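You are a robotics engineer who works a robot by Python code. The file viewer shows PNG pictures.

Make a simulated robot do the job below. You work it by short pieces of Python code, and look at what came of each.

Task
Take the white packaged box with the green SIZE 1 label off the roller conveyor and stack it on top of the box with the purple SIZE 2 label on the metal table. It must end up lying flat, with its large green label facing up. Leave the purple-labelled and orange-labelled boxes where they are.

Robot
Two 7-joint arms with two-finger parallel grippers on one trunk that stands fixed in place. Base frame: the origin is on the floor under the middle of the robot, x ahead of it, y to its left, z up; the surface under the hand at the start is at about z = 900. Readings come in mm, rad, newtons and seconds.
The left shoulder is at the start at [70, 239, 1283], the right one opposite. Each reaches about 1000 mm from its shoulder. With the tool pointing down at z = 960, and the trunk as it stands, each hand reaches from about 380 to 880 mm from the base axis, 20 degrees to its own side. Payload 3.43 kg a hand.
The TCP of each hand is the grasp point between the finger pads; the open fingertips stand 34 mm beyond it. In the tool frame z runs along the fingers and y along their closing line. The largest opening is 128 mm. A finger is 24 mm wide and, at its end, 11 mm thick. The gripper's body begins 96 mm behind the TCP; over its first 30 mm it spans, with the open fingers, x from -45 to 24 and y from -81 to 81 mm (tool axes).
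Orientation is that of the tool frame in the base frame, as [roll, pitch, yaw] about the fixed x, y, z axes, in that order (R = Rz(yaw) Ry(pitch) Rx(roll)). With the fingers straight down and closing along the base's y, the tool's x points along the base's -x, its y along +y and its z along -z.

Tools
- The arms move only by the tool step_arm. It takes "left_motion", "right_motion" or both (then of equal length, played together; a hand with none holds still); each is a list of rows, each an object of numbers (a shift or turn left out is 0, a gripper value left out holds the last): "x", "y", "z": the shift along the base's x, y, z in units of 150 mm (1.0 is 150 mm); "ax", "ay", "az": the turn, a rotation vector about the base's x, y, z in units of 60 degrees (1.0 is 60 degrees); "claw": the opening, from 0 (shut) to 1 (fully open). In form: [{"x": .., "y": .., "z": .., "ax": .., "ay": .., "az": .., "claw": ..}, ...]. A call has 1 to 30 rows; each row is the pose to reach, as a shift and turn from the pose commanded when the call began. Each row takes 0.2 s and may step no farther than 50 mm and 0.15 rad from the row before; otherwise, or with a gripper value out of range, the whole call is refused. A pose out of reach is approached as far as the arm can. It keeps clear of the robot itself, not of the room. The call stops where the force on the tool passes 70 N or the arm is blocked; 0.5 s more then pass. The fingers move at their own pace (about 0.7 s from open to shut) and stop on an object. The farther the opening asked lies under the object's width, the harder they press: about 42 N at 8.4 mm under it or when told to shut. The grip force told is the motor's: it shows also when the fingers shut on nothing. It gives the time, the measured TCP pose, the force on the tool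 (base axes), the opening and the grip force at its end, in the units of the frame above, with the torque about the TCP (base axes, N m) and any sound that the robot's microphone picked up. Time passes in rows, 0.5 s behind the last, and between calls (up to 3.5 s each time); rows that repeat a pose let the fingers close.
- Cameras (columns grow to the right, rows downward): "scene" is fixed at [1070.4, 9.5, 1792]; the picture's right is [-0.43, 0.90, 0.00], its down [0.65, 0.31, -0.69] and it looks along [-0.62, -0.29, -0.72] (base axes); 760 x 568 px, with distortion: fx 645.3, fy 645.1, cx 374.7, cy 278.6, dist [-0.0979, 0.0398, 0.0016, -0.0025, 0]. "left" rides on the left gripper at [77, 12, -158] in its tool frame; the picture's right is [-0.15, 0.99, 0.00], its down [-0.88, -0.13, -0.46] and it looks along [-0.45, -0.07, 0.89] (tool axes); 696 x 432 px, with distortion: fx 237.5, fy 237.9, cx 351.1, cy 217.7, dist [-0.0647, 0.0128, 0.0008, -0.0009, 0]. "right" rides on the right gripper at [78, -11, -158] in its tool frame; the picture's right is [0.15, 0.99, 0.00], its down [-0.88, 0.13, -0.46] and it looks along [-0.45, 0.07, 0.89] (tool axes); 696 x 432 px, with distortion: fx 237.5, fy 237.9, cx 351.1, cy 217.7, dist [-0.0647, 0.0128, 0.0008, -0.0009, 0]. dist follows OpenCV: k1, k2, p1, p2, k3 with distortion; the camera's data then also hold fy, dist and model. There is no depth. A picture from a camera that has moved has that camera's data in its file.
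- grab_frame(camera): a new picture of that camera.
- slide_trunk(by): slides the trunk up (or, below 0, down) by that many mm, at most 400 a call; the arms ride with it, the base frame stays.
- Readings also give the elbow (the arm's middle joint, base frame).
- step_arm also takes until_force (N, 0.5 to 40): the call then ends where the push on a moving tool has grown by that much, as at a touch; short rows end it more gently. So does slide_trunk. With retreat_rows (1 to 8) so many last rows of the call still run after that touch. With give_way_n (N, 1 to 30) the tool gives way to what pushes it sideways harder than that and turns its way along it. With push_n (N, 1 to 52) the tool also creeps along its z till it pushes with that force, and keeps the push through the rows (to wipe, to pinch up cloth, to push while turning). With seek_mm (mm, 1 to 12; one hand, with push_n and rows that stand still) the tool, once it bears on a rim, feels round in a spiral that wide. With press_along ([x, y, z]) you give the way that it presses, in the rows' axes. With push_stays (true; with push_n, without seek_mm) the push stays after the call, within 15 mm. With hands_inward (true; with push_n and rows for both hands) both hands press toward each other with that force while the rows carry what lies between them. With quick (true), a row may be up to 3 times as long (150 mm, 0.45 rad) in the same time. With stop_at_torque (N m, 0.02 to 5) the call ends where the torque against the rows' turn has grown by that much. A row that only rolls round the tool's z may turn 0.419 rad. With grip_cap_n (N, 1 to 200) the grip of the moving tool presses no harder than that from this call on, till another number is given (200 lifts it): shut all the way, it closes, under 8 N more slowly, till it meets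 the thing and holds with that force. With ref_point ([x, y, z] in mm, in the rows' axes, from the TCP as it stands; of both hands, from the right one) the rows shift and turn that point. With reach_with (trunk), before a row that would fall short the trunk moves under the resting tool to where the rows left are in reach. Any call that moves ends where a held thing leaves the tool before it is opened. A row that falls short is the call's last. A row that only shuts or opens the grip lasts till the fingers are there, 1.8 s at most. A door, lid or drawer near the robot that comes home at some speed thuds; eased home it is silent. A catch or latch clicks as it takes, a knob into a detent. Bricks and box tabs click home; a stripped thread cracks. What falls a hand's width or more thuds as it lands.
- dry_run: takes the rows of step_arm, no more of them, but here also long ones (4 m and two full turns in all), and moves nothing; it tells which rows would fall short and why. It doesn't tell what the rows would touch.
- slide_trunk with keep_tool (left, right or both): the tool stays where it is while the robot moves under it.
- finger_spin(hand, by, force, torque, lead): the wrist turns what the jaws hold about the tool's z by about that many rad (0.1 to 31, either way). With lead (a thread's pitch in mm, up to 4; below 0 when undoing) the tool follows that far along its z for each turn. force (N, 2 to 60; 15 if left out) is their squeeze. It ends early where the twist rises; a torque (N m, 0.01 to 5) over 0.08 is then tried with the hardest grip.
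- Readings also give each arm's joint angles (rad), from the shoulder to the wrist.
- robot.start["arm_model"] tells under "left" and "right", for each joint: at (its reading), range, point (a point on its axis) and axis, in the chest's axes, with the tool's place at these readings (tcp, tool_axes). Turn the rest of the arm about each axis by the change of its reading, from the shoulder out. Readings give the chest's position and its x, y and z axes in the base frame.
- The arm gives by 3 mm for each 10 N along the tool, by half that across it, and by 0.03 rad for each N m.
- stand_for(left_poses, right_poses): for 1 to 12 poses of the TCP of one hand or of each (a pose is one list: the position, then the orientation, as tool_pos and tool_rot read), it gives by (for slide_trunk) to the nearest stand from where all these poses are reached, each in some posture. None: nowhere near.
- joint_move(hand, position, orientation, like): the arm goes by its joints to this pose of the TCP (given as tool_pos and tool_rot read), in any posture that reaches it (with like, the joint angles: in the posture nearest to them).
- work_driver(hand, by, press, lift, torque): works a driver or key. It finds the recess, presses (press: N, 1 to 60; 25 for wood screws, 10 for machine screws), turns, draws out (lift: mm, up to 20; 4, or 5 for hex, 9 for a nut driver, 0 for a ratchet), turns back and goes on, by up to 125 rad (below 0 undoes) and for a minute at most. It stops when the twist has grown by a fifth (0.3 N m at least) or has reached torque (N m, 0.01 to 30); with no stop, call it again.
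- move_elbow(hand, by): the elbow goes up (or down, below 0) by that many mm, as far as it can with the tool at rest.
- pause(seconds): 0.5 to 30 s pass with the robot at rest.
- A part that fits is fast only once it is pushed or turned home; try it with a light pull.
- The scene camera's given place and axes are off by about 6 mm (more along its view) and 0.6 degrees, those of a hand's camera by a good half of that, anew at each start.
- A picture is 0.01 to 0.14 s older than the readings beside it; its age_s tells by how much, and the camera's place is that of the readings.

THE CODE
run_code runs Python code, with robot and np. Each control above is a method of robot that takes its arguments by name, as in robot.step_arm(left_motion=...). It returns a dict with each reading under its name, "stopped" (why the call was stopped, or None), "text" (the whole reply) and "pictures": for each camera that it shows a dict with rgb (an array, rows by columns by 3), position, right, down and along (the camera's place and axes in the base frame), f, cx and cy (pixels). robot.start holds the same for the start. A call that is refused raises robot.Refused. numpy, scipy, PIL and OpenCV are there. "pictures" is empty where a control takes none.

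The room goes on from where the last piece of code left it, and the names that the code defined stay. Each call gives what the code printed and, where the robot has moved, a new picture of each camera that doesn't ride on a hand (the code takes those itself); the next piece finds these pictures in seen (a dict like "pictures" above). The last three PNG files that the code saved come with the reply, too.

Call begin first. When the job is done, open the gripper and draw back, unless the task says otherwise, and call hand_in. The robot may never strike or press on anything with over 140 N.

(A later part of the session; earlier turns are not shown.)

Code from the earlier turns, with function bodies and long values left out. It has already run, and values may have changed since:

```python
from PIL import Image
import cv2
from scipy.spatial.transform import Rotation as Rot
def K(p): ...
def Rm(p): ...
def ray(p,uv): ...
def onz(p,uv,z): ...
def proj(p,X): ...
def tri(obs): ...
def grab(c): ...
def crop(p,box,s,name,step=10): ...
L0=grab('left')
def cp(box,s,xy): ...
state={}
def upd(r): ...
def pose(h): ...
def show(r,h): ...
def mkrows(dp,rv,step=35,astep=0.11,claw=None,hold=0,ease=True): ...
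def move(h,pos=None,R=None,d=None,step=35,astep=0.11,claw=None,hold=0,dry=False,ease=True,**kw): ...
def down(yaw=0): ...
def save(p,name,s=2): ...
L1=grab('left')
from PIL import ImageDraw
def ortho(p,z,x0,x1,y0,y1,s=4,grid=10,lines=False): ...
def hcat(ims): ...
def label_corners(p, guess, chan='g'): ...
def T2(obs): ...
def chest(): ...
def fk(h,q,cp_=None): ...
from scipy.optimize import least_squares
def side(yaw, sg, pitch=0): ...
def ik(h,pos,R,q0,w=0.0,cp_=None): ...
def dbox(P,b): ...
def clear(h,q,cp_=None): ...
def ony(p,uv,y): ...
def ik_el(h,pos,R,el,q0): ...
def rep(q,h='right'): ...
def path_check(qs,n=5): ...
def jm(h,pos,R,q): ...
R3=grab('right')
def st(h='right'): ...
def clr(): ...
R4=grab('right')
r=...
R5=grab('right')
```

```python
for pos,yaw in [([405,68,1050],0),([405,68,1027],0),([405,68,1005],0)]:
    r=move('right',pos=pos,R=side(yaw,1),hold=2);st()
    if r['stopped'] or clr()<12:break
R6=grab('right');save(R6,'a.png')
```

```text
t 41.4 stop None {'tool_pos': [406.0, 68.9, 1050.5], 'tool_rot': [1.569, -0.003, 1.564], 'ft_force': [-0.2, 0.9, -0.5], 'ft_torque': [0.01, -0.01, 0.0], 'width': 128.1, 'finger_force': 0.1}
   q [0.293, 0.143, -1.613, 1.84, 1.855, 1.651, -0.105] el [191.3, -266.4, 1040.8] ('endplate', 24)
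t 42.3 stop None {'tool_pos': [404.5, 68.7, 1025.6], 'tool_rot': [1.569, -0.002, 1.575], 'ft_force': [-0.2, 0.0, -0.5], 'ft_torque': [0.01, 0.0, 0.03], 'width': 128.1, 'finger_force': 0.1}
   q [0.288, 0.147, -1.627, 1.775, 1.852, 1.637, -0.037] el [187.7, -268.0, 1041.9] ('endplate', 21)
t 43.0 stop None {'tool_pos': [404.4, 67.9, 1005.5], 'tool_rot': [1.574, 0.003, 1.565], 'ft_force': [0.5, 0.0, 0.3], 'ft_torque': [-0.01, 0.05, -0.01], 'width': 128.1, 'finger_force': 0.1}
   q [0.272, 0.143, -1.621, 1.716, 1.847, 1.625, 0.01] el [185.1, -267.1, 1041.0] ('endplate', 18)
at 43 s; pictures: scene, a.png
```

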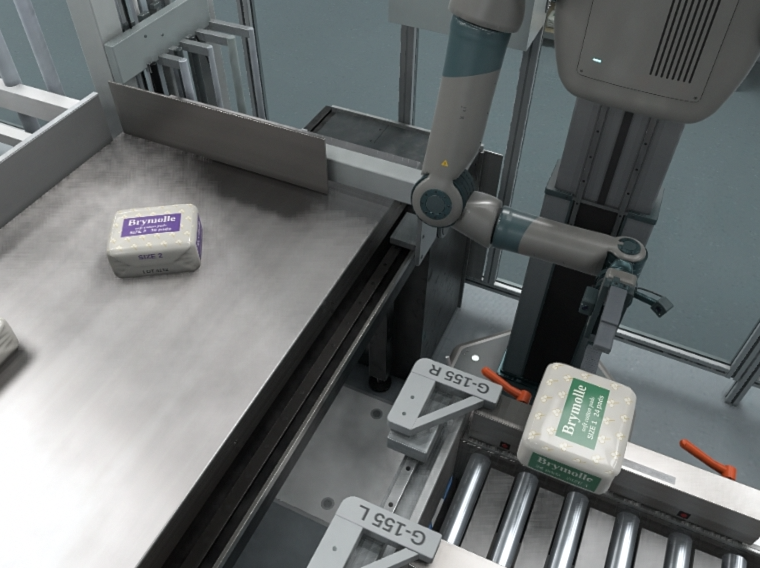

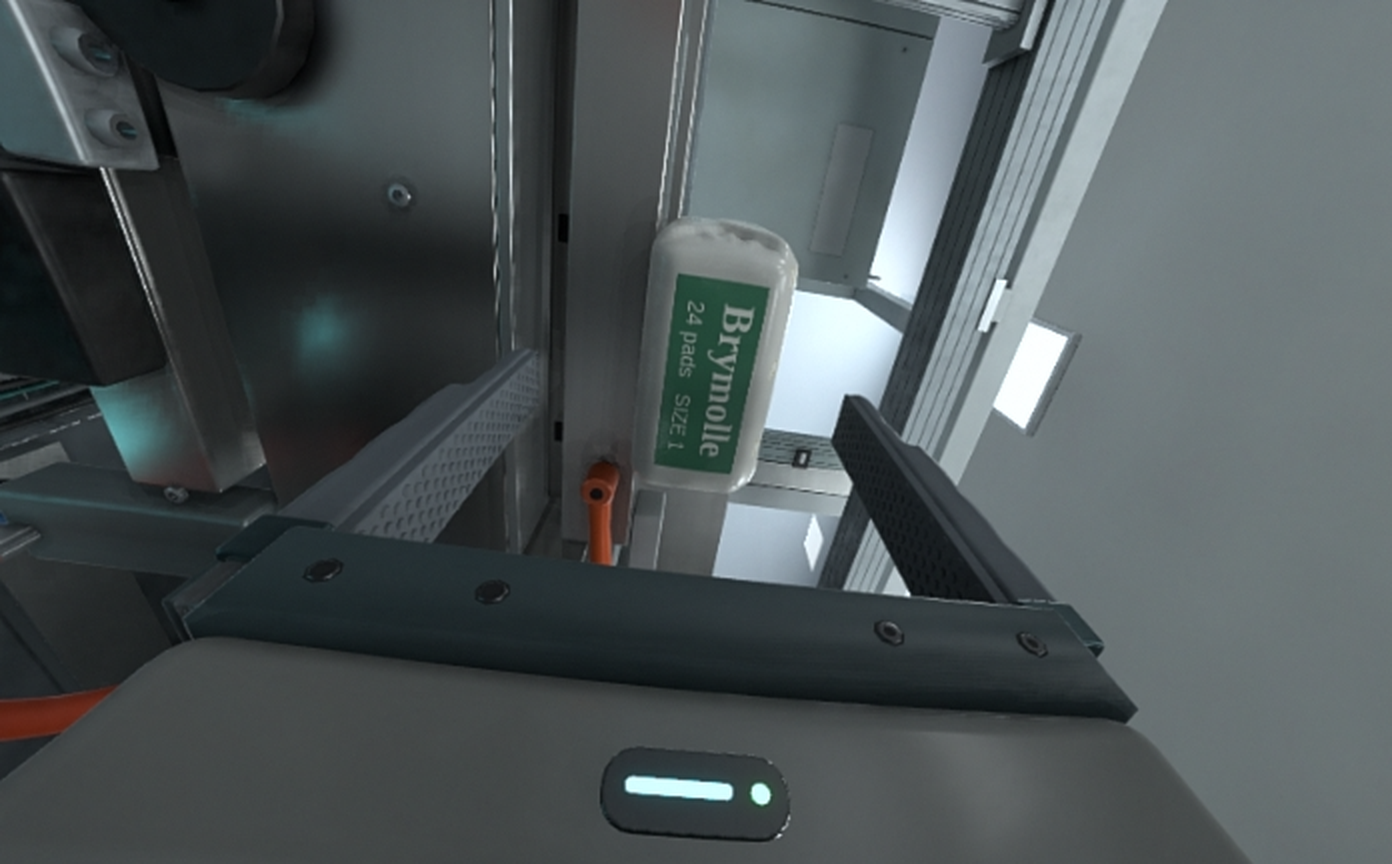

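```python
def plane(p,O,U,V,u0,u1,v0,v1,s=5,grid=10,lines=False):
    us=u0+(np.arange(int((u1-u0)*s))+.5)/s; vs=v1-(np.arange(int((v1-v0)*s))+.5)/s
    Vv,Uu=np.meshgrid(vs,us,indexing='ij')
    P=np.array(O,float)+Uu.ravel()[:,None]*np.array(U,float)+Vv.ravel()[:,None]*np.array(V,float)
    Yc=(P-p['position'])@Rm(p); x=Yc[:,0]/Yc[:,2];y=Yc[:,1]/Yc[:,2]
    k1,k2,p1,p2,k3=p['dist'];r2=x*x+y*y;f=1+k1*r2+k2*r2*r2
    u=p['f']*(x*f+2*p1*x*y+p2*(r2+2*x*x))+p['cx'];v=p['fy']*(y*f+p1*(r2+2*y*y)+2*p2*x*y)+p['cy']
    img=cv2.remap(p['rgb'],u.reshape(Uu.shape).astype('f4'),v.reshape(Uu.shape).astype('f4'),cv2.INTER_CUBIC)
    im=Image.fromarray(img);d=ImageDraw.Draw(im)
    for a in np.arange(np.ceil(v0/grid)*grid,v1,grid):
        d.line([0,(v1-a)*s,im.width if lines else 8,(v1-a)*s],fill='red');d.text((10,(v1-a)*s-5),str(int(a)),fill='red')
    for a in np.arange(np.ceil(u0/grid)*grid,u1,grid):
        d.line([(a-u0)*s,0,(a-u0)*s,im.height if lines else 8],fill='red');d.text(((a-u0)*s+2,8),str(int(a)),fill='red')
    return im
e6=label_corners(R6,np.array([(678,274),(770,288),(728,473),(654,464)])/2-.25)
print('TLtop',T2([(R6,(770,288)),(R5,(604,259)),(R4,(516,250))]))
print('TLbot',T2([(R6,(678,274)),(R5,(510,246)),(R4,(425,238))]))
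print('TRtop',T2([(R6,(728,473)),(R5,(592,451)),(R3,(139,356))]))
print('TRbot',T2([(R6,(654,464)),(R3,(3,339))]))
print('top label',T2([(R3,(275,157)),(R4,(564,285))]),T2([(R3,(265,309)),(R4,(560,386))]))
print([onz(R3,np.array(u)/2-.25,1040).round(1) for u in [(275,157),(265,309),(425,238),(415,335)]])
plane(R6,[456,0,0],[0,-1,0],[0,0,1],-160,30,900,1070,5).save('a.png')
print(R6['position'])
```

```text
TLtop (array([ 451.2,  115.1, 1027.3]), [0.3, 0.4, 0.3])
TLbot (array([450.4, 115.1, 988.2]), [0.3, 0.3, 0.4])
TRtop (array([ 450.4,   23.1, 1025.9]), [0.6, 0.9, 0.3])
TRbot (array([449.4,  23. , 987.9]), [0.1, 0.1])
top label (array([ 479.7,   96.2, 1040.1]), [1.8, 1.8]) (array([ 478. ,   43. , 1040.3]), [0.7, 0.7])
[array([ 477.9,   94.5, 1040. ]), array([ 477.5,   42.5, 1040. ]), array([ 578.4,   94.7, 1040. ]), array([ 576.9,   41.4, 1040. ])]
[246.1 146.4 994.5]
at 43 s; pictures: a.png
```

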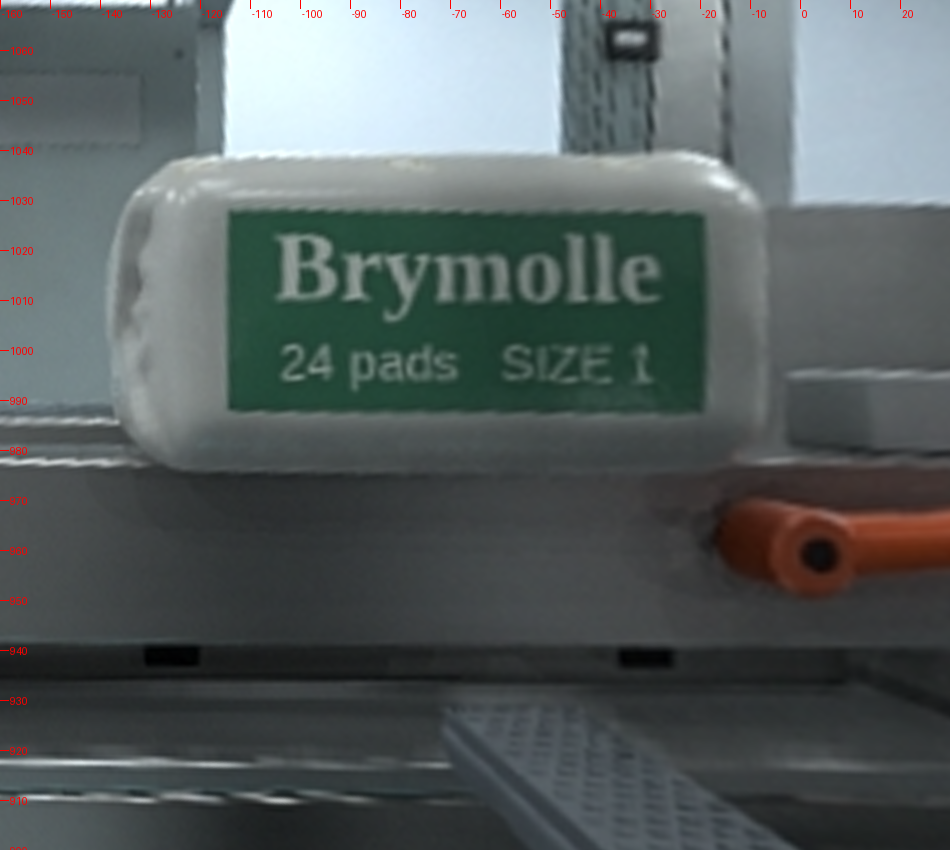

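```python
def toolpts(pts,h='right'):
    p,R=pose(h);return p+R.apply(np.array(pts,float))
print((proj(R6,toolpts([[12,-64,34],[-12,-64,34],[12,64,34],[-12,64,34]]))+.25)*2)
r=move('right',pos=[412,69,1007],R=side(0,1),claw=95/128,hold=3);st()
r=move('right',pos=[452,69,1007],R=side(0,1),step=10,hold=2,until_force=6);st()
R7=grab('right');save(R7,'a.png')
plane(R7,[475,0,0],[0,-1,0],[0,0,1],-160,30,930,1080,5).save('b.png')
```

```text
[[554.95 348.34]
 [554.46 400.69]
 [850.59 389.63]
 [835.94 437.95]]
t 43.9 stop None {'tool_pos': [412.8, 68.6, 1007.3], 'tool_rot': [1.575, 0.004, 1.574], 'ft_force': [1.0, 0.0, -0.1], 'ft_torque': [-0.01, 0.0, 0.04], 'width': 94.9, 'finger_force': 0.0}
   q [0.281, 0.145, -1.614, 1.716, 1.855, 1.609, 0.01] el [190.6, -270.0, 1040.7] ('endplate', 20)
t 46.2 stop None {'tool_pos': [452.5, 69.7, 1006.2], 'tool_rot': [1.568, -0.005, 1.575], 'ft_force': [-0.1, 0.4, 0.8], 'ft_torque': [-0.02, 0.01, -0.02], 'width': 94.9, 'finger_force': 0.1}
   q [0.34, 0.141, -1.588, 1.674, 1.913, 1.571, 0.051] el [214.7, -266.1, 1048.6] ('endplate', 39)
at 46 s; pictures: scene, a.png, b.png
```

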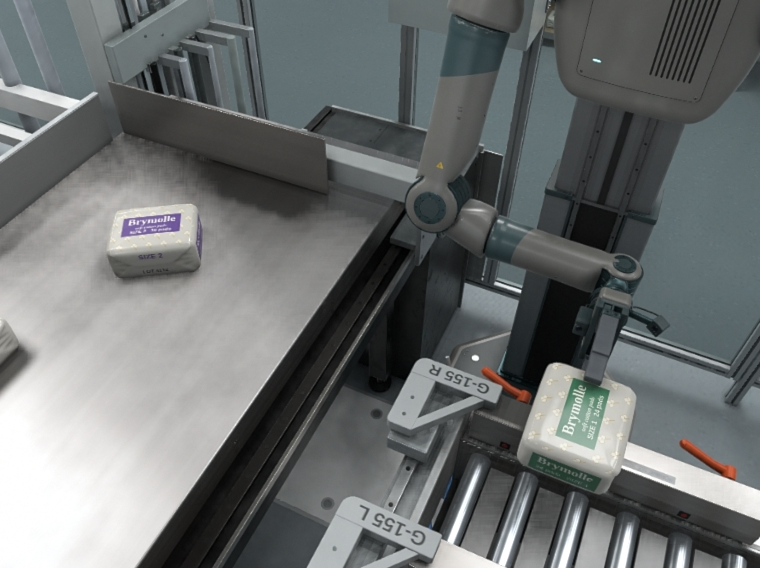

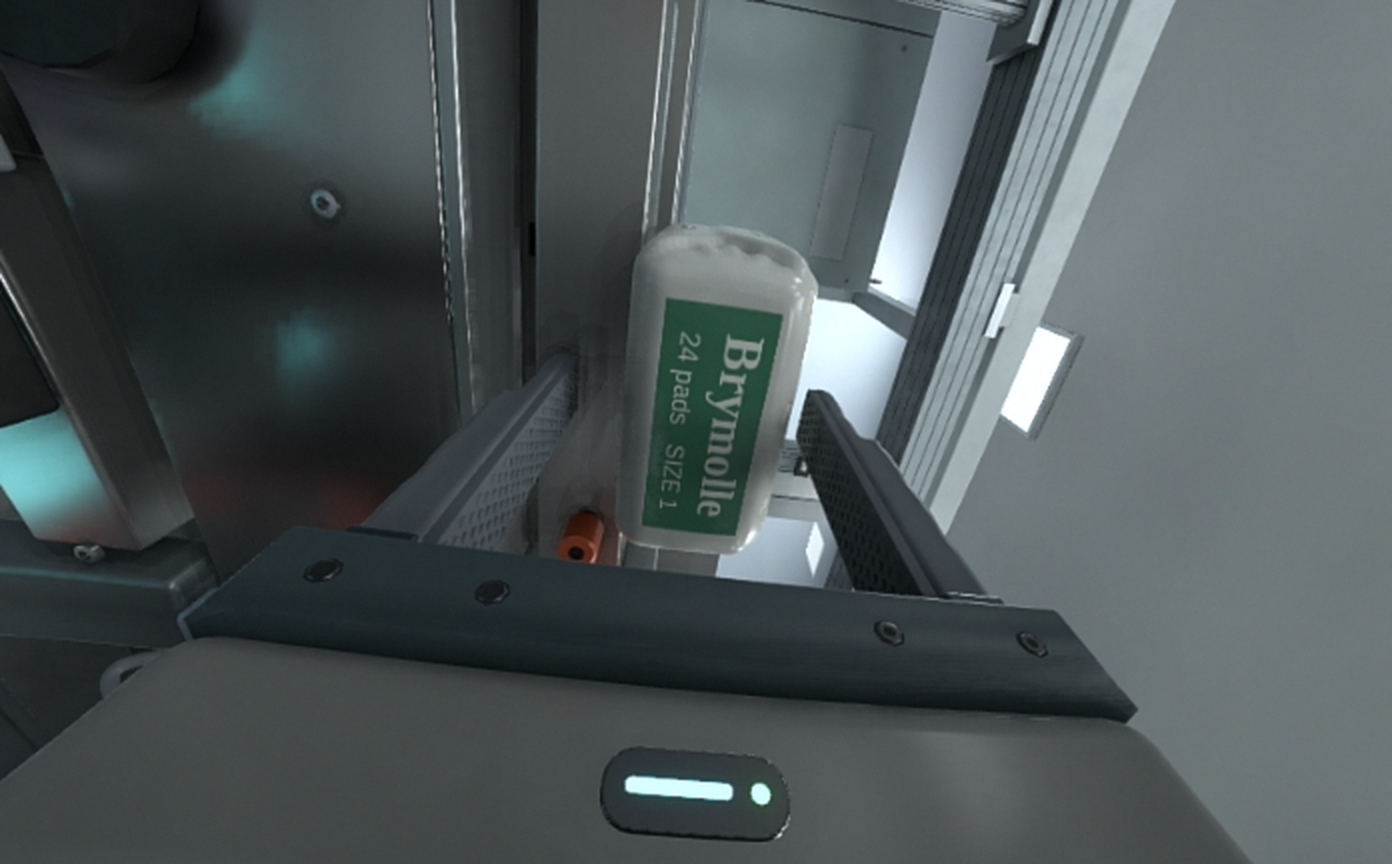

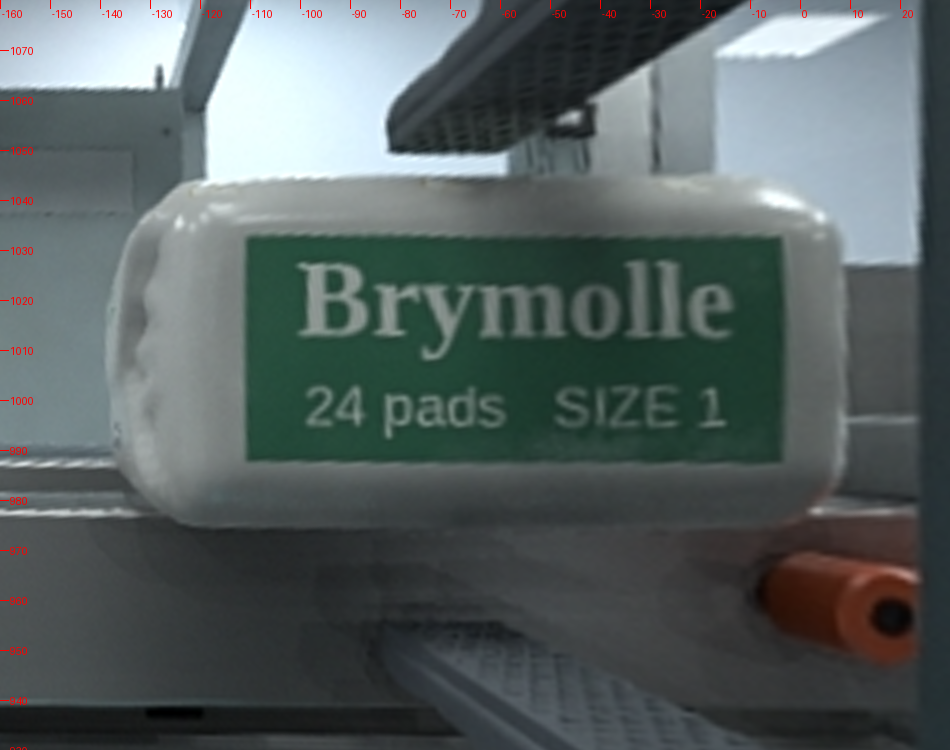

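```python
r=move('right',pos=[452,69,1010.5],R=side(0,1),claw=78/128,hold=4);st()
R8=grab('right');S1=grab('scene')
plane(R8,[475,0,0],[0,-1,0],[0,0,1],-160,30,930,1080,5).save('a.png')
crop(S1,(520,310,660,450),6,'b.png')
```

```text
t 47.5 stop None {'tool_pos': [450.2, 68.2, 1012.0], 'tool_rot': [1.574, -0.003, 1.568], 'ft_force': [1.2, 0.7, 1.0], 'ft_torque': [0.02, -0.04, -0.01], 'width': 78.0, 'finger_force': 0.0}
   q [0.339, 0.141, -1.583, 1.689, 1.916, 1.578, 0.028] el [211.0, -269.4, 1050.1] ('endplate', 39)
at 47 s; pictures: scene, a.png, b.png
```

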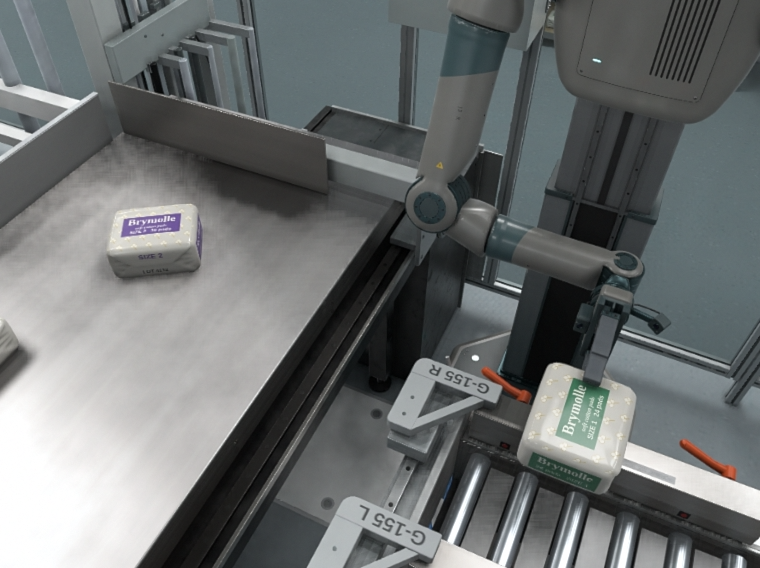

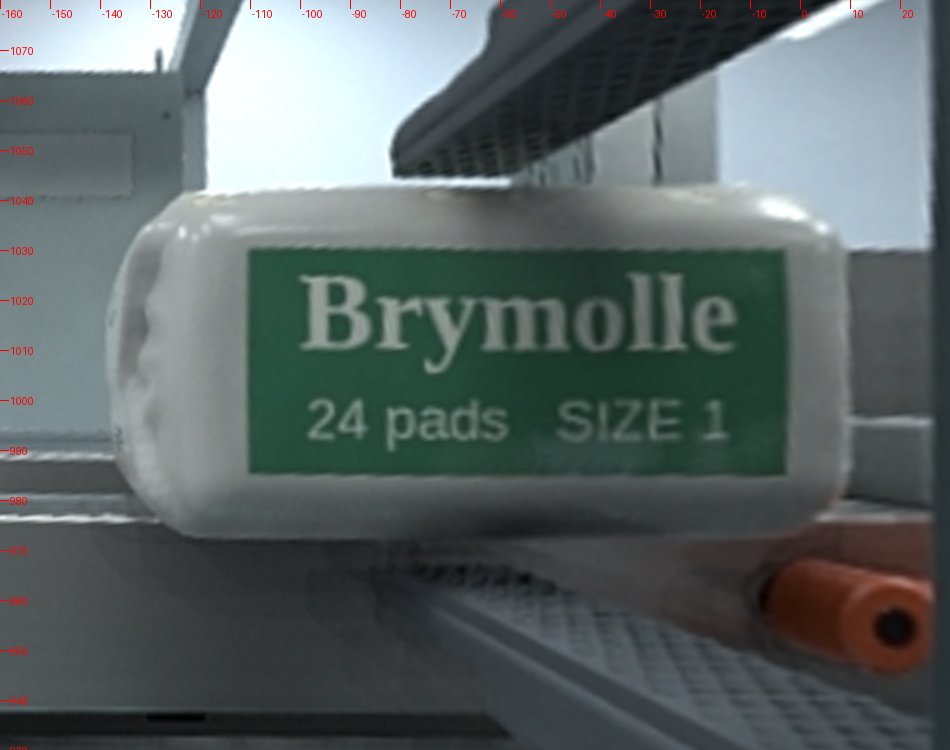

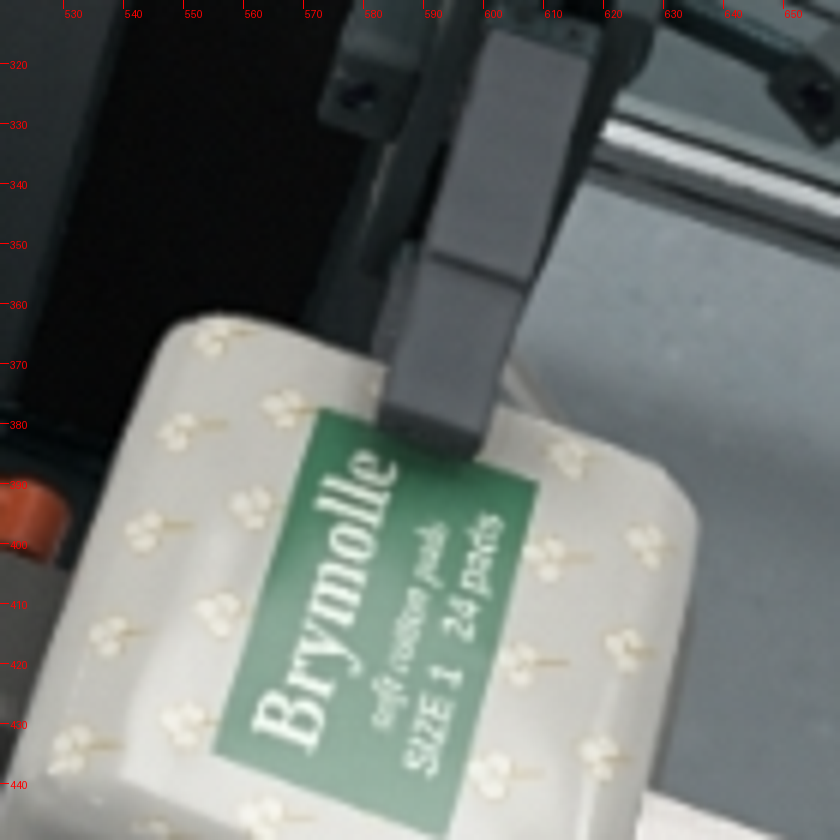

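```python
r=move('right',d=[3,0.5,0],hold=2)
r=upd(robot.step_arm(right_motion=[{'claw':c/128} for c in (74,70,66,62,56,45,30,0,0,0)],grip_cap_n=32));show(r,'right');print(r['text'])
R9=grab('right');save(R9,'a.png')
```

```text
t 48.3 stop None {'tool_pos': [453.8, 69.5, 1011.3], 'tool_rot': [1.574, 0.0, 1.569], 'ft_force': [0.4, -0.8, -0.2], 'ft_torque': [-0.01, 0.04, -0.05], 'width': 78.0, 'finger_force': 0.0}
t 50.7 stop None {'tool_pos': [455.0, 68.5, 1014.1], 'tool_rot': [1.561, -0.001, 1.567], 'ft_force': [-1.5, -0.3, 6.2], 'ft_torque': [0.09, -0.19, 0.04], 'width': 66.6, 'finger_force': 28.3}
t: 50.7
left_tool_pos: [579.1, 402.0, 1282.8]
left_tool_rot: [-3.137, -0.002, 3.141]
left_ft_force: [-0.1, -0.8, -0.2]
left_mean force: [0.14, -0.07, -0.18]
left_ft_torque: [0.01, -0.02, 0.02]
left_width: 128.0
left_finger_force: 0.1
left_joint angles: [1.646, 1.04, -1.513, 1.738, -1.504, 1.689, -2.438]
left_elbow: [311.0, 590.5, 1472.7]
right_tool_pos: [455.0, 68.5, 1014.1]
right_tool_rot: [1.561, -0.001, 1.567]
right_ft_force: [-1.5, -0.3, 6.2]
right_mean force: [-1.19, -0.17, 4.06]
right_ft_torque: [0.09, -0.19, 0.04]
right_width: 66.6
right_finger_force: 28.3
right_joint angles: [0.342, 0.14, -1.58, 1.682, 1.911, 1.573, 0.031]
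right_elbow: [213.6, -265.0, 1047.4]
right joints allow a turn about the tool's z of: [2.967, -3.142]
trunk travel left (down, up): [-933.0, 7.0]
chest position: [-9.7, 1.7, 1453.6]
chest axes: [[1.0, 0.0, 0.0073], [0.0, 1.0, -0.001], [-0.0073, 0.001, 1.0]]
at 51 s; pictures: scene, a.png
```

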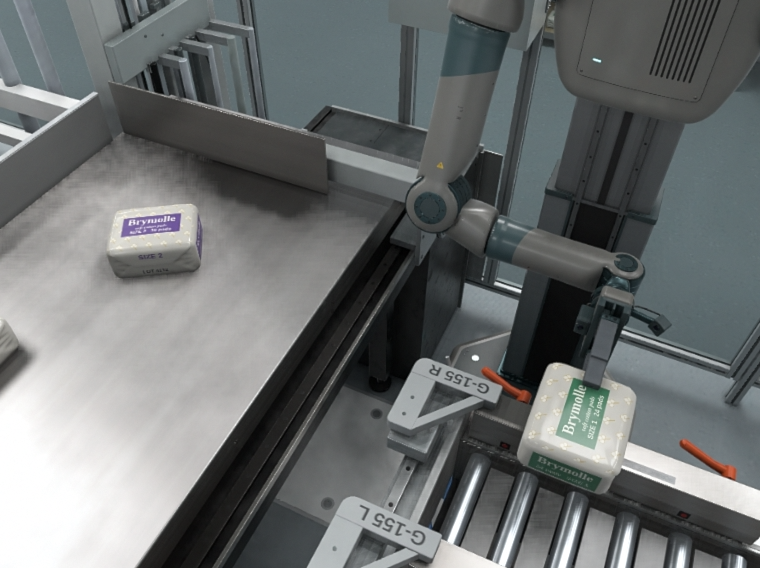

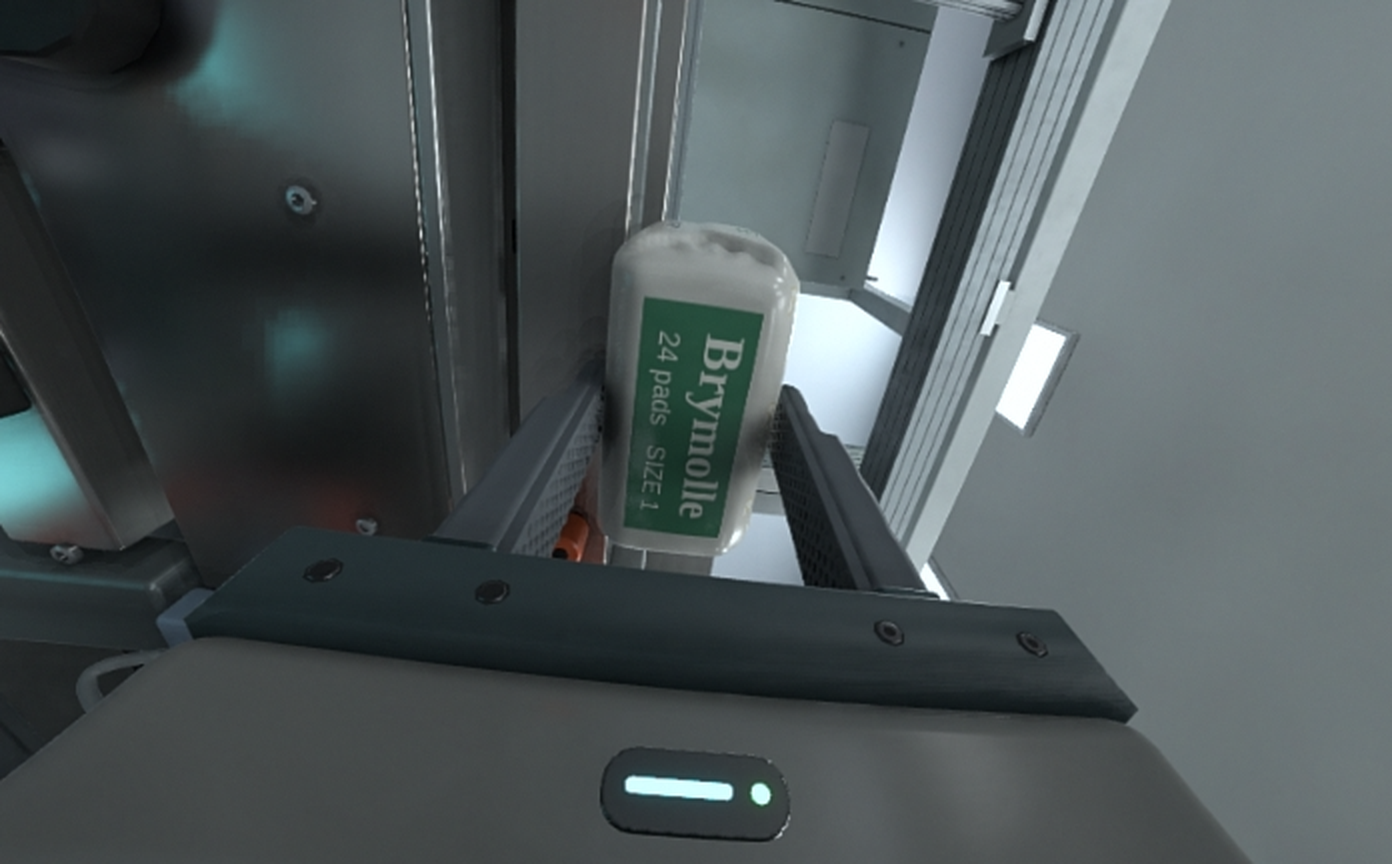

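```python
r=move('right',d=[0,0,17],step=5,hold=2);st()
r=upd(robot.pause(seconds=1.0));show(r,'right');print(r.get('right_mean force'))
R10=grab('right');save(R10,'a.png')
S2=grab('scene');crop(S2,(490,310,680,510),5,'b.png')
```

```text
t 52.6 stop None {'tool_pos': [454.6, 70.2, 1027.0], 'tool_rot': [1.574, 0.001, 1.567], 'ft_force': [0.0, -0.1, -2.7], 'ft_torque': [-0.01, 0.21, 0.02], 'width': 66.6, 'finger_force': 28.6}
   q [0.344, 0.143, -1.566, 1.735, 1.925, 1.576, -0.021] el [215.6, -267.8, 1050.3] ('endplate', 41)
t 53.6 stop None {'tool_pos': [454.7, 70.2, 1027.0], 'tool_rot': [1.574, 0.001, 1.567], 'ft_force': [0.4, 0.0, -2.7], 'ft_torque': [0.01, 0.19, 0.0], 'width': 66.6, 'finger_force': 28.6}
[0.2, 0.1, -2.11]
at 54 s; pictures: scene, a.png, b.png
```

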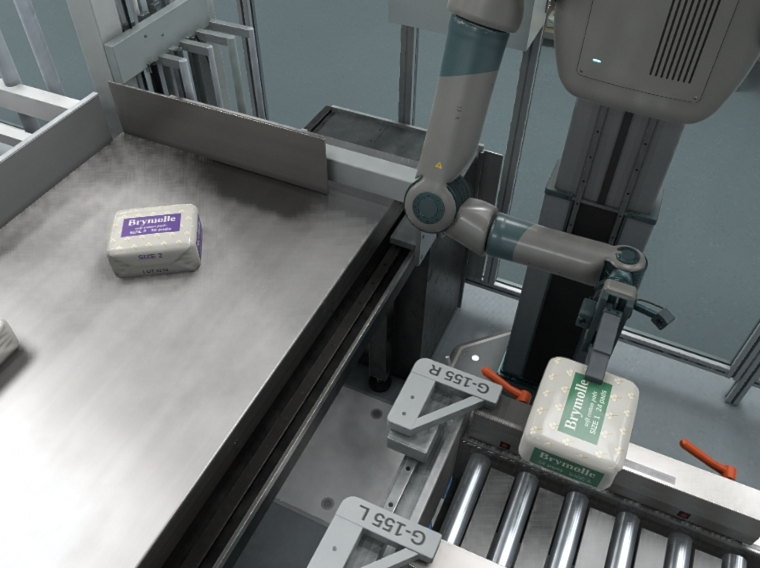

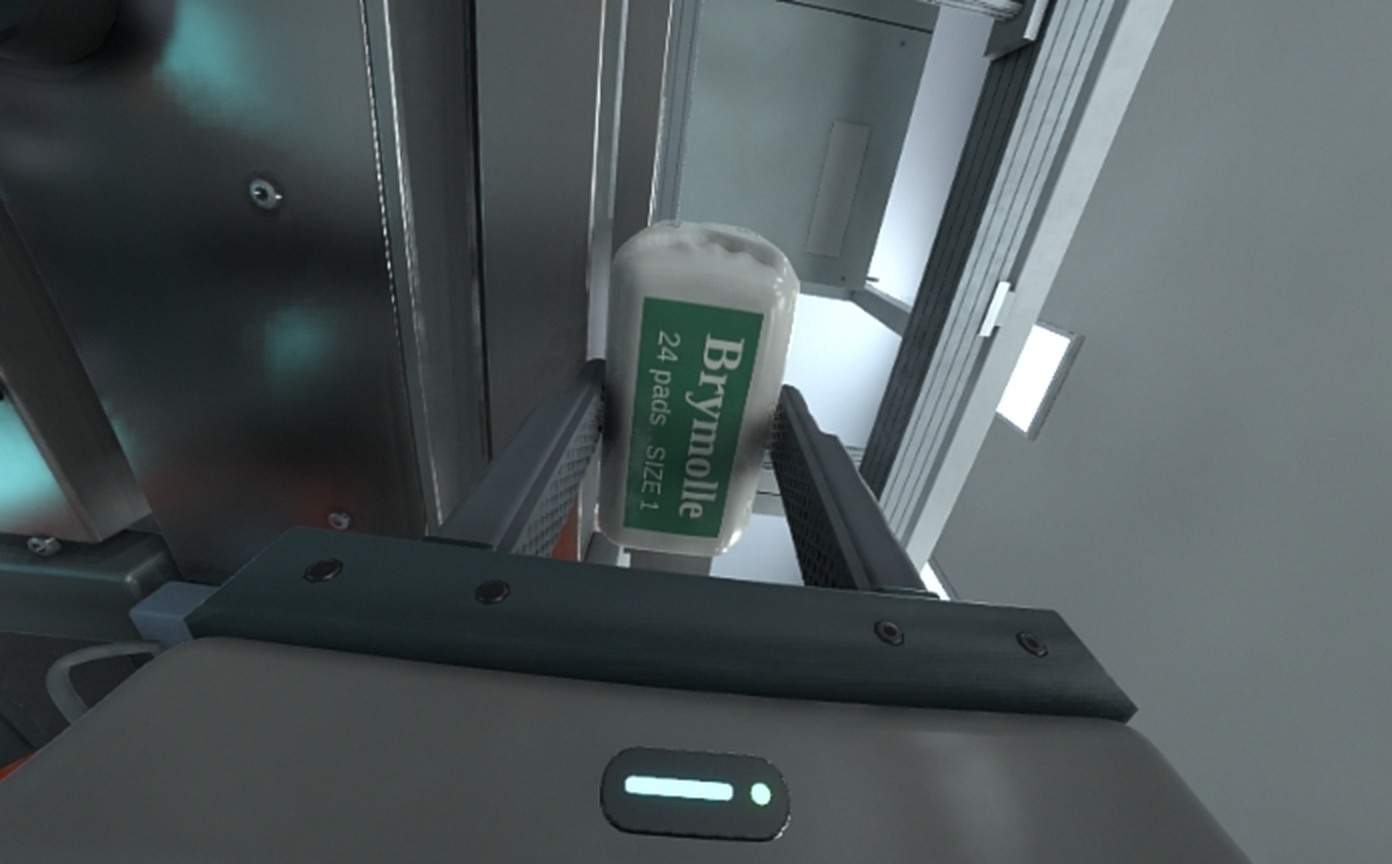

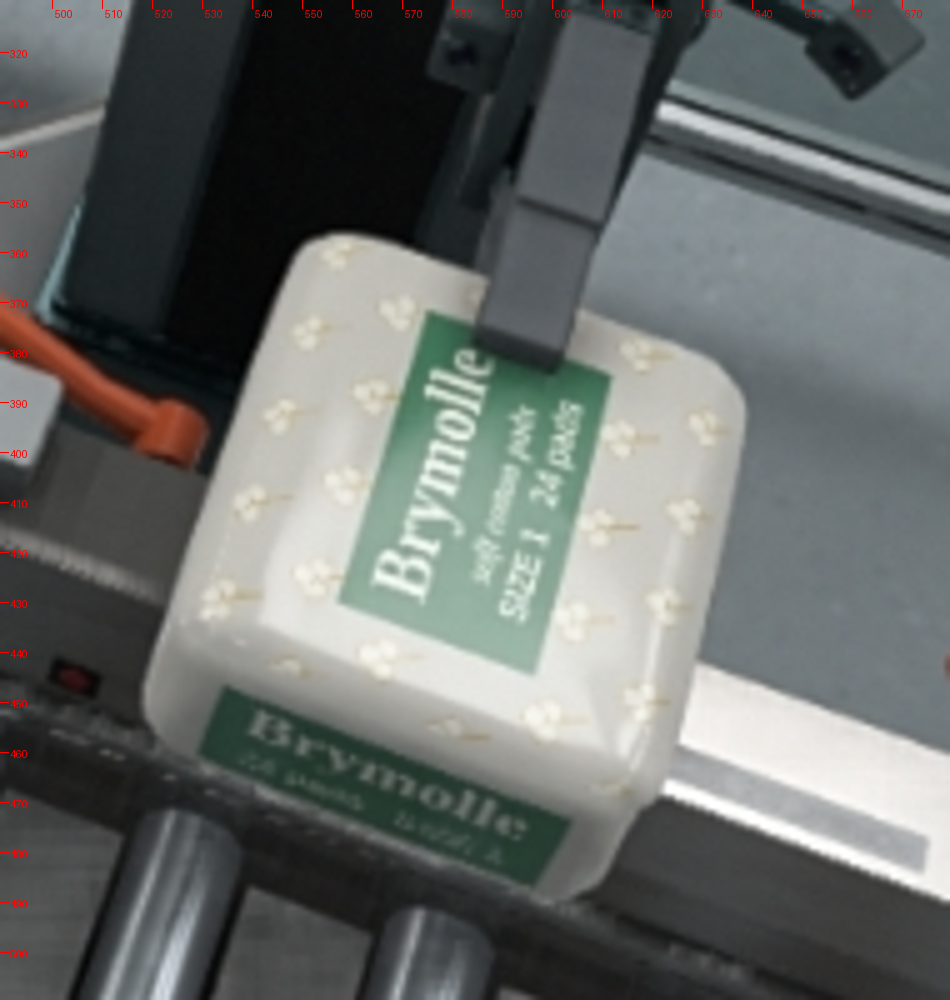

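```python
r=move('right',pos=[500,70,1110],R=side(0,1),step=18,hold=1);st()
print('thin bar end',T2([(R4,(612,455)),(R6,(660,492))]))
print('black sensor',T2([(R4,(772,457)),(R5,(785,458)),(R6,(801,459))]))
print('post/beam bracket',T2([(R3,(876,190)),(R4,(965,40)),(R6,(1030,50))]))
print('beam plate',T2([(R3,(893,430)),(R4,(935,324)),(R5,(957,328)),(R6,(986,332))]))
print('panel corner',T2([(R4,(706,411)),(R5,(722,414))]))
print('orange',T2([(L0,(98,672)),(L1,(15,667))]), onz(L0,(49,336),985))
def jac(q):
    P,t,R=fk('right',q);J=np.zeros((6,7))
    for i in range(7):
        dq=np.array(q,float);dq[i]+=1e-4;P2,t2,R2_=fk('right',dq)
        J[:3,i]=(t2-t)/1e-4/300;J[3:,i]=Rot.from_matrix(R2_@np.linalg.inv(R)).as_rotvec()/1e-4
    return J
def track(q,pos,R,n=12):
    q=np.array(q,float)
    for k in range(n+3):
        P,t,Rt=fk('right',q)
        e=np.r_[(np.array(pos)-t)/300,(R*Rot.from_matrix(Rt).inv()).as_rotvec()]/max(1,n-k)
        J=jac(q);q=q+J.T@np.linalg.solve(J@J.T+1e-4*np.eye(6),e)
    return q
q=np.array(state['right_joint angles'])
for pos,yaw in [([600,40,1120],0),([700,-40,1120],-5),([760,-160,1120],-12),([780,-300,1110],-22),([760,-440,1100],-33),([710,-580,1090],-45),([630,-697,1090],-57),([500,-690,1080],-57),([400,-670,1060],-57),([357,-665,1020],-57)]:
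    q=track(q,pos,side(yaw,1));rep(q)
```

```text
t 56.3 stop None {'tool_pos': [500.3, 69.1, 1110.2], 'tool_rot': [1.564, -0.005, 1.568], 'ft_force': [-1.1, 0.3, -2.4], 'ft_torque': [-0.02, 0.17, -0.01], 'width': 66.6, 'finger_force': 28.5}
   q [0.443, 0.14, -1.482, 1.892, 2.035, 1.576, -0.194] el [259.2, -266.9, 1067.7] ('endplate', 79)
thin bar end (array([ 849.6, -239.5, 1004.9]), [28.1, 28.1])
black sensor (array([1852.3, -715.4, 1509.5]), [2.0, 6.0, 4.0])
post/beam bracket (array([1311. ,  490.1, 1551.5]), [6.4, 5.3, 4.6])
beam plate (array([1200. ,   -9.7, 1615.4]), [6.7, 1.7, 2.2, 5.6])
panel corner (array([1502.1, -408. , 1198.6]), [0.2, 0.2])
orange (array([  918.7, -1010.9,   938.1]), [0.1, 0.1]) [ 867.39 -901.9   985.  ]
[ 0.57  0.2  -1.38  1.83  2.19  1.45 -0.15] el [ 303. -292. 1097.] wr [ 364.   40. 1120.] tcp [ 600.   40. 1120.] z [ 1. -0. -0.] ('lev1', 91)
[ 0.66  0.29 -1.27  1.69  2.3   1.32 -0.05] el [ 334. -331. 1128.] wr [ 465.  -19. 1120.] tcp [ 700.  -40. 1120.] z [ 1.   -0.09 -0.  ] ('G155', 65)
[ 0.7   0.43 -1.19  1.61  2.36  1.24  0.03] el [ 337. -388. 1153.] wr [ 529. -111. 1120.] tcp [ 760. -160. 1120.] z [ 0.98 -0.21 -0.  ] ('G155', 65)
[ 0.69  0.56 -1.11  1.53  2.39  1.22  0.12] el [ 320. -441. 1170.] wr [ 561. -212. 1110.] tcp [ 780. -300. 1110.] z [ 0.93 -0.37 -0.  ] ('G155', 60)
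[ 0.64  0.7  -1.04  1.49  2.42  1.25  0.21] el [ 289. -492. 1186.] wr [ 562. -311. 1100.] tcp [ 760. -440. 1100.] z [ 0.84 -0.54 -0.  ] ('G155', 112)
[ 0.57  0.84 -0.97  1.44  2.47  1.28  0.31] el [ 250. -537. 1204.] wr [ 543. -413. 1090.] tcp [ 710. -580. 1090.] z [ 0.71 -0.71 -0.  ] ('table', 130)
[ 0.46  0.98 -0.9   1.44  2.55  1.36  0.39] el [ 204. -578. 1229.] wr [ 501. -499. 1090.] tcp [ 630. -697. 1090.] z [ 0.54 -0.84 -0.  ] ('plate', 129)
[ 0.19  1.17 -0.91  1.76  2.54  1.57  0.55] el [ 124. -622. 1271.] wr [ 371. -492. 1080.] tcp [ 500. -690. 1080.] z [ 0.54 -0.84 -0.  ] ('plate', 106)
[-0.01  1.25 -0.96  1.91  2.48  1.75  0.7 ] el [  86. -635. 1292.] wr [ 271. -472. 1060.] tcp [ 400. -670. 1060.] z [ 0.54 -0.84 -0.  ] ('plate', 60)
[-0.09  1.2  -1.    1.86  2.42  1.79  0.79] el [  72. -627. 1273.] wr [ 228. -467. 1020.] tcp [ 357. -665. 1020.] z [ 0.54 -0.84 -0.  ] ('plate', 14)
at 56 s; pictures: scene
```

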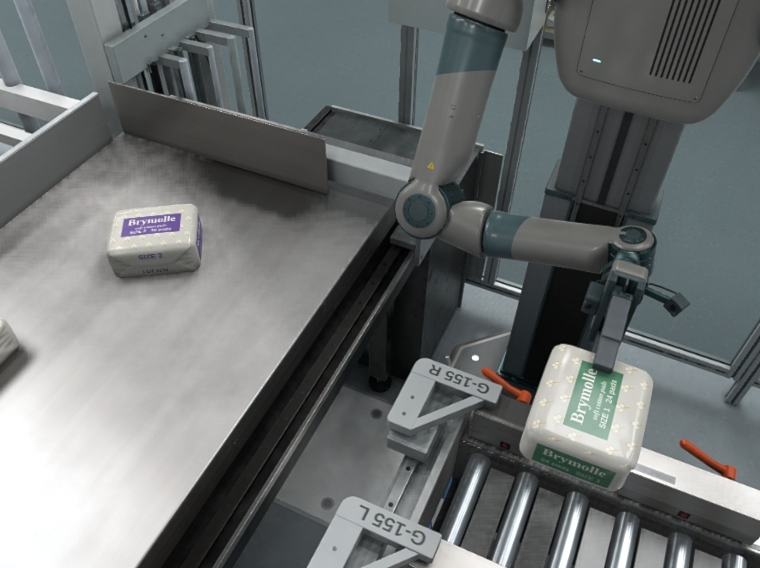

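```python
PC=np.array([424.5,-766.,981.]);PY=-56.7
def u(y): return np.array([np.cos(np.radians(y)),np.sin(np.radians(y)),0])
def ik_fix(pos,R,q0,j,val):
    def f(q):
        P,t,Rt=fk('right',q)
        return np.r_[(t-pos),200*Rot.from_matrix(Rt@R.inv().as_matrix()).as_rotvec(),200*(q[j]-val)]
    r=least_squares(f,q0);return r.x,np.linalg.norm(r.fun)
tp=PC-u(PY)*122+[0,0,35]
for yaw in(-50,-56.7,-65,-75):
  for back in(0,45):
    for q6 in (1.65,1.85):
        q,e=ik_fix(tp-u(yaw)*back,side(yaw,1),np.array([-0.09,1.2,-1,1.86,2.42,1.79,0.79]),5,q6);print(yaw,back,round(e,1),end=' ');rep(q)
print()
for yaw in(-56.7,-65):
  for back in(0,45):
    for q3 in (1.9,2.1,2.25):
        q,e=ik_fix(tp-u(yaw)*back,side(yaw,1),np.array([0.85,-0.15,2.24,1.85,1.12,-1.18,-0.38]),2,q3);print(yaw,back,round(e,1),end=' ');rep(q)
print()
q=track(np.array(state['right_joint angles']),[760,-160,1150],side(-12,1));q=track(q,[690,-717,1180],side(-57,1))
for q3 in np.arange(-0.9,2.2,0.3):
    q,e=ik_fix(np.array([690,-717,1180]),side(-57,1),q,2,q3);print(round(e,1),end=' ');rep(q)
```

```text
-50 0 0.0 [-0.27  1.2  -0.82  1.84  2.29  1.65  0.8 ] el [  43. -627. 1275.] wr [ 206. -483. 1016.] tcp [ 358. -664. 1016.] z [ 0.64 -0.77 -0.  ] ('plate', -7)
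-50 0 0.0 [ 0.41  1.27 -1.71  1.84  2.49  1.85  1.02] el [ 129. -637. 1308.] wr [ 206. -483. 1016.] tcp [ 358. -664. 1016.] z [ 0.64 -0.77 -0.  ] ('plate', 15)
-50 45 0.0 [-0.47  1.1  -0.62  1.92  2.17  1.65  0.7 ] el [  -2. -610. 1253.] wr [ 177. -449. 1016.] tcp [ 329. -630. 1016.] z [ 0.64 -0.77 -0.  ] ('plate', -3)
-50 45 0.0 [-0.06  1.23 -1.19  1.92  2.32  1.85  0.86] el [  72. -630. 1281.] wr [ 177. -449. 1016.] tcp [ 329. -630. 1016.] z [ 0.64 -0.77 -0.  ] ('plate', 0)
-56.7 0 0.0 [-0.35  1.09 -0.62  1.85  2.29  1.65  0.66] el [  21. -609. 1243.] wr [ 228. -467. 1016.] tcp [ 358. -664. 1016.] z [ 0.55 -0.84 -0.  ] ('plate', -4)
-56.7 0 0.0 [ 0.14  1.23 -1.31  1.85  2.5   1.85  0.88] el [ 102. -630. 1284.] wr [ 228. -467. 1016.] tcp [ 358. -664. 1016.] z [ 0.55 -0.84 -0.  ] ('plate', 22)
-56.7 45 0.0 [-0.47  0.98 -0.48  1.93  2.17  1.65  0.56] el [ -19. -585. 1218.] wr [ 203. -429. 1016.] tcp [ 333. -626. 1016.] z [ 0.55 -0.84 -0.  ] ('plate', 3)
-56.7 45 0.0 [-0.2   1.14 -0.92  1.93  2.33  1.85  0.72] el [  49. -616. 1252.] wr [ 203. -429. 1016.] tcp [ 333. -626. 1016.] z [ 0.55 -0.84 -0.  ] ('plate', 6)
-65 0 0.0 [-0.37  0.94 -0.42  1.84  2.28  1.65  0.49] el [   2. -576. 1198.] wr [ 258. -450. 1016.] tcp [ 358. -664. 1016.] z [ 0.42 -0.91 -0.  ] ('plate', -6)
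-65 0 0.0 [-0.1   1.13 -0.89  1.84  2.48  1.85  0.7 ] el [  70. -613. 1245.] wr [ 258. -450. 1016.] tcp [ 358. -664. 1016.] z [ 0.42 -0.91 -0.  ] ('plate', 20)
-65 45 0.0 [-0.44  0.82 -0.34  1.92  2.16  1.65  0.39] el [ -30. -544. 1170.] wr [ 239. -409. 1016.] tcp [ 339. -623. 1016.] z [ 0.42 -0.91 -0.  ] ('plate', 12)
-65 45 0.0 [-0.28  1.   -0.67  1.92  2.31  1.85  0.55] el [  26. -588. 1209.] wr [ 239. -409. 1016.] tcp [ 339. -623. 1016.] z [ 0.42 -0.91 -0.  ] ('plate', 6)
-75 0 0.0 [-0.33  0.75 -0.24  1.8   2.21  1.65  0.31] el [  -5. -524. 1142.] wr [ 296. -436. 1016.] tcp [ 358. -664. 1016.] z [ 0.26 -0.97 -0.  ] ('plate', -4)
-75 0 0.0 [-0.21  0.95 -0.56  1.8   2.41  1.85  0.49] el [  43. -576. 1191.] wr [ 296. -436. 1016.] tcp [ 358. -664. 1016.] z [ 0.26 -0.97 -0.  ] ('plate', 3)
-75 45 0.0 [-0.36  0.63 -0.2   1.87  2.1   1.65  0.22] el [ -24. -486. 1116.] wr [ 285. -393. 1016.] tcp [ 346. -621. 1016.] z [ 0.26 -0.97 -0.  ] ('beam', 7)
-75 45 0.0 [-0.28  0.82 -0.45  1.87  2.25  1.85  0.36] el [  14. -541. 1154.] wr [ 285. -393. 1016.] tcp [ 346. -621. 1016.] z [ 0.26 -0.97 -0.  ] ('plate', -1)

-56.7 0 0.0 [ 0.6  -0.28  1.9   1.85  1.23 -0.86 -0.22] el [ 299. -147. 1101.] wr [ 228. -467. 1016.] tcp [ 358. -664. 1016.] z [ 0.55 -0.84 -0.  ] ('table', 56)
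-56.7 0 0.0 [ 0.76 -0.22  2.1   1.85  1.17 -1.05 -0.31] el [ 348. -173. 1132.] wr [ 228. -467. 1016.] tcp [ 358. -664. 1016.] z [ 0.55 -0.84 -0.  ] ('table', 56)
-56.7 0 0.0 [ 0.86 -0.14  2.25  1.85  1.11 -1.19 -0.39] el [ 381. -202. 1159.] wr [ 228. -467. 1016.] tcp [ 358. -664. 1016.] z [ 0.55 -0.84 -0.  ] ('table', 56)
-56.7 45 0.0 [ 0.55 -0.37  1.9   1.93  1.29 -0.86 -0.21] el [ 276. -109. 1098.] wr [ 203. -429. 1016.] tcp [ 333. -626. 1016.] z [ 0.55 -0.84 -0.  ] ('endplate', 25)
-56.7 45 0.0 [ 0.7  -0.31  2.1   1.93  1.24 -1.04 -0.28] el [ 327. -134. 1125.] wr [ 203. -429. 1016.] tcp [ 333. -626. 1016.] z [ 0.55 -0.84 -0.  ] ('endplate', 35)
-56.7 45 0.0 [ 0.81 -0.24  2.25  1.93  1.19 -1.19 -0.34] el [ 362. -161. 1148.] wr [ 203. -429. 1016.] tcp [ 333. -626. 1016.] z [ 0.55 -0.84 -0.  ] ('beam', 36)
-65 0 0.0 [ 0.66 -0.32  1.9   1.84  1.3  -0.7  -0.35] el [ 316. -132. 1117.] wr [ 258. -450. 1016.] tcp [ 358. -664. 1016.] z [ 0.42 -0.91 -0.  ] ('table', 56)
-65 0 0.0 [ 0.81 -0.25  2.1   1.84  1.25 -0.88 -0.42] el [ 362. -157. 1149.] wr [ 258. -450. 1016.] tcp [ 358. -664. 1016.] z [ 0.42 -0.91 -0.  ] ('table', 56)
-65 0 0.0 [ 0.91 -0.18  2.25  1.84  1.2  -1.03 -0.49] el [ 393. -184. 1175.] wr [ 258. -450. 1016.] tcp [ 358. -664. 1016.] z [ 0.42 -0.91 -0.  ] ('table', 56)
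-65 45 0.0 [ 0.62 -0.42  1.9   1.91  1.37 -0.69 -0.35] el [ 296.  -92. 1118.] wr [ 239. -409. 1016.] tcp [ 339. -623. 1016.] z [ 0.42 -0.91 -0.  ] ('endplate', 51)
-65 45 0.0 [ 0.77 -0.35  2.1   1.91  1.32 -0.87 -0.41] el [ 343. -115. 1145.] wr [ 239. -409. 1016.] tcp [ 339. -623. 1016.] z [ 0.42 -0.91 -0.  ] ('endplate', 54)
-65 45 0.0 [ 0.87 -0.29  2.25  1.91  1.27 -1.02 -0.46] el [ 377. -141. 1168.] wr [ 239. -409. 1016.] tcp [ 339. -623. 1016.] z [ 0.42 -0.91 -0.  ] ('endplate', 54)

0.0 [ 0.66  1.   -0.9   1.4   2.66  1.29  0.22] el [ 240. -583. 1265.] wr [ 561. -519. 1180.] tcp [ 690. -717. 1180.] z [ 0.54 -0.84 -0.  ] ('plate', 177)
0.0 [ 0.51  0.91 -0.6   1.4   2.55  1.21  0.08] el [ 229. -563. 1223.] wr [ 561. -519. 1180.] tcp [ 690. -717. 1180.] z [ 0.54 -0.84 -0.  ] ('plate', 135)
0.0 [ 0.41  0.77 -0.3   1.4   2.43  1.09 -0.09] el [ 223. -527. 1176.] wr [ 561. -519. 1180.] tcp [ 690. -717. 1180.] z [ 0.54 -0.84 -0.  ] ('plate', 95)
0.0 [ 0.37  0.58 -0.    1.4   2.3   0.92 -0.29] el [ 230. -471. 1131.] wr [ 561. -519. 1180.] tcp [ 690. -717. 1180.] z [ 0.54 -0.84 -0.  ] ('plate', 87)
0.0 [ 0.41  0.36  0.3   1.4   2.19  0.71 -0.52] el [ 256. -398. 1101.] wr [ 561. -519. 1180.] tcp [ 690. -717. 1180.] z [ 0.54 -0.84 -0.  ] ('endplate', 92)
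0.0 [ 0.51  0.16  0.6   1.4   2.15  0.47 -0.81] el [ 298. -323. 1099.] wr [ 561. -519. 1180.] tcp [ 690. -717. 1180.] z [ 0.54 -0.84 -0.  ] ('endplate', 117)
0.0 [ 0.66  0.    0.9   1.4   2.33  0.26 -1.28] el [ 347. -263. 1126.] wr [ 561. -519. 1180.] tcp [ 690. -717. 1180.] z [ 0.54 -0.84 -0.  ] ('G155', 155)
0.0 [ 0.83 -0.1   1.2   1.4   3.3   0.16 -2.52] el [ 394. -225. 1172.] wr [ 561. -519. 1180.] tcp [ 690. -717. 1180.] z [ 0.54 -0.84 -0.  ] ('G155', 146)
0.0 [ 1.02 -0.14  1.5   1.4   4.02  0.29 -3.49] el [ 436. -209. 1230.] wr [ 561. -519. 1180.] tcp [ 690. -717. 1180.] z [ 0.54 -0.84 -0.  ] ('G155', 176)
0.0 [ 1.21 -0.13  1.8   1.4   4.13  0.48 -3.87] el [ 468. -215. 1294.] wr [ 561. -519. 1180.] tcp [ 690. -717. 1180.] z [ 0.54 -0.84 -0.  ] ('table', 220)
0.0 [ 1.39 -0.05  2.1   1.4   4.1   0.69 -4.12] el [ 489. -242. 1360.] wr [ 561. -519. 1180.] tcp [ 690. -717. 1180.] z [ 0.54 -0.84 -0.  ] ('table', 220)
at 56 s; pictures: none, as the robot has not moved
```

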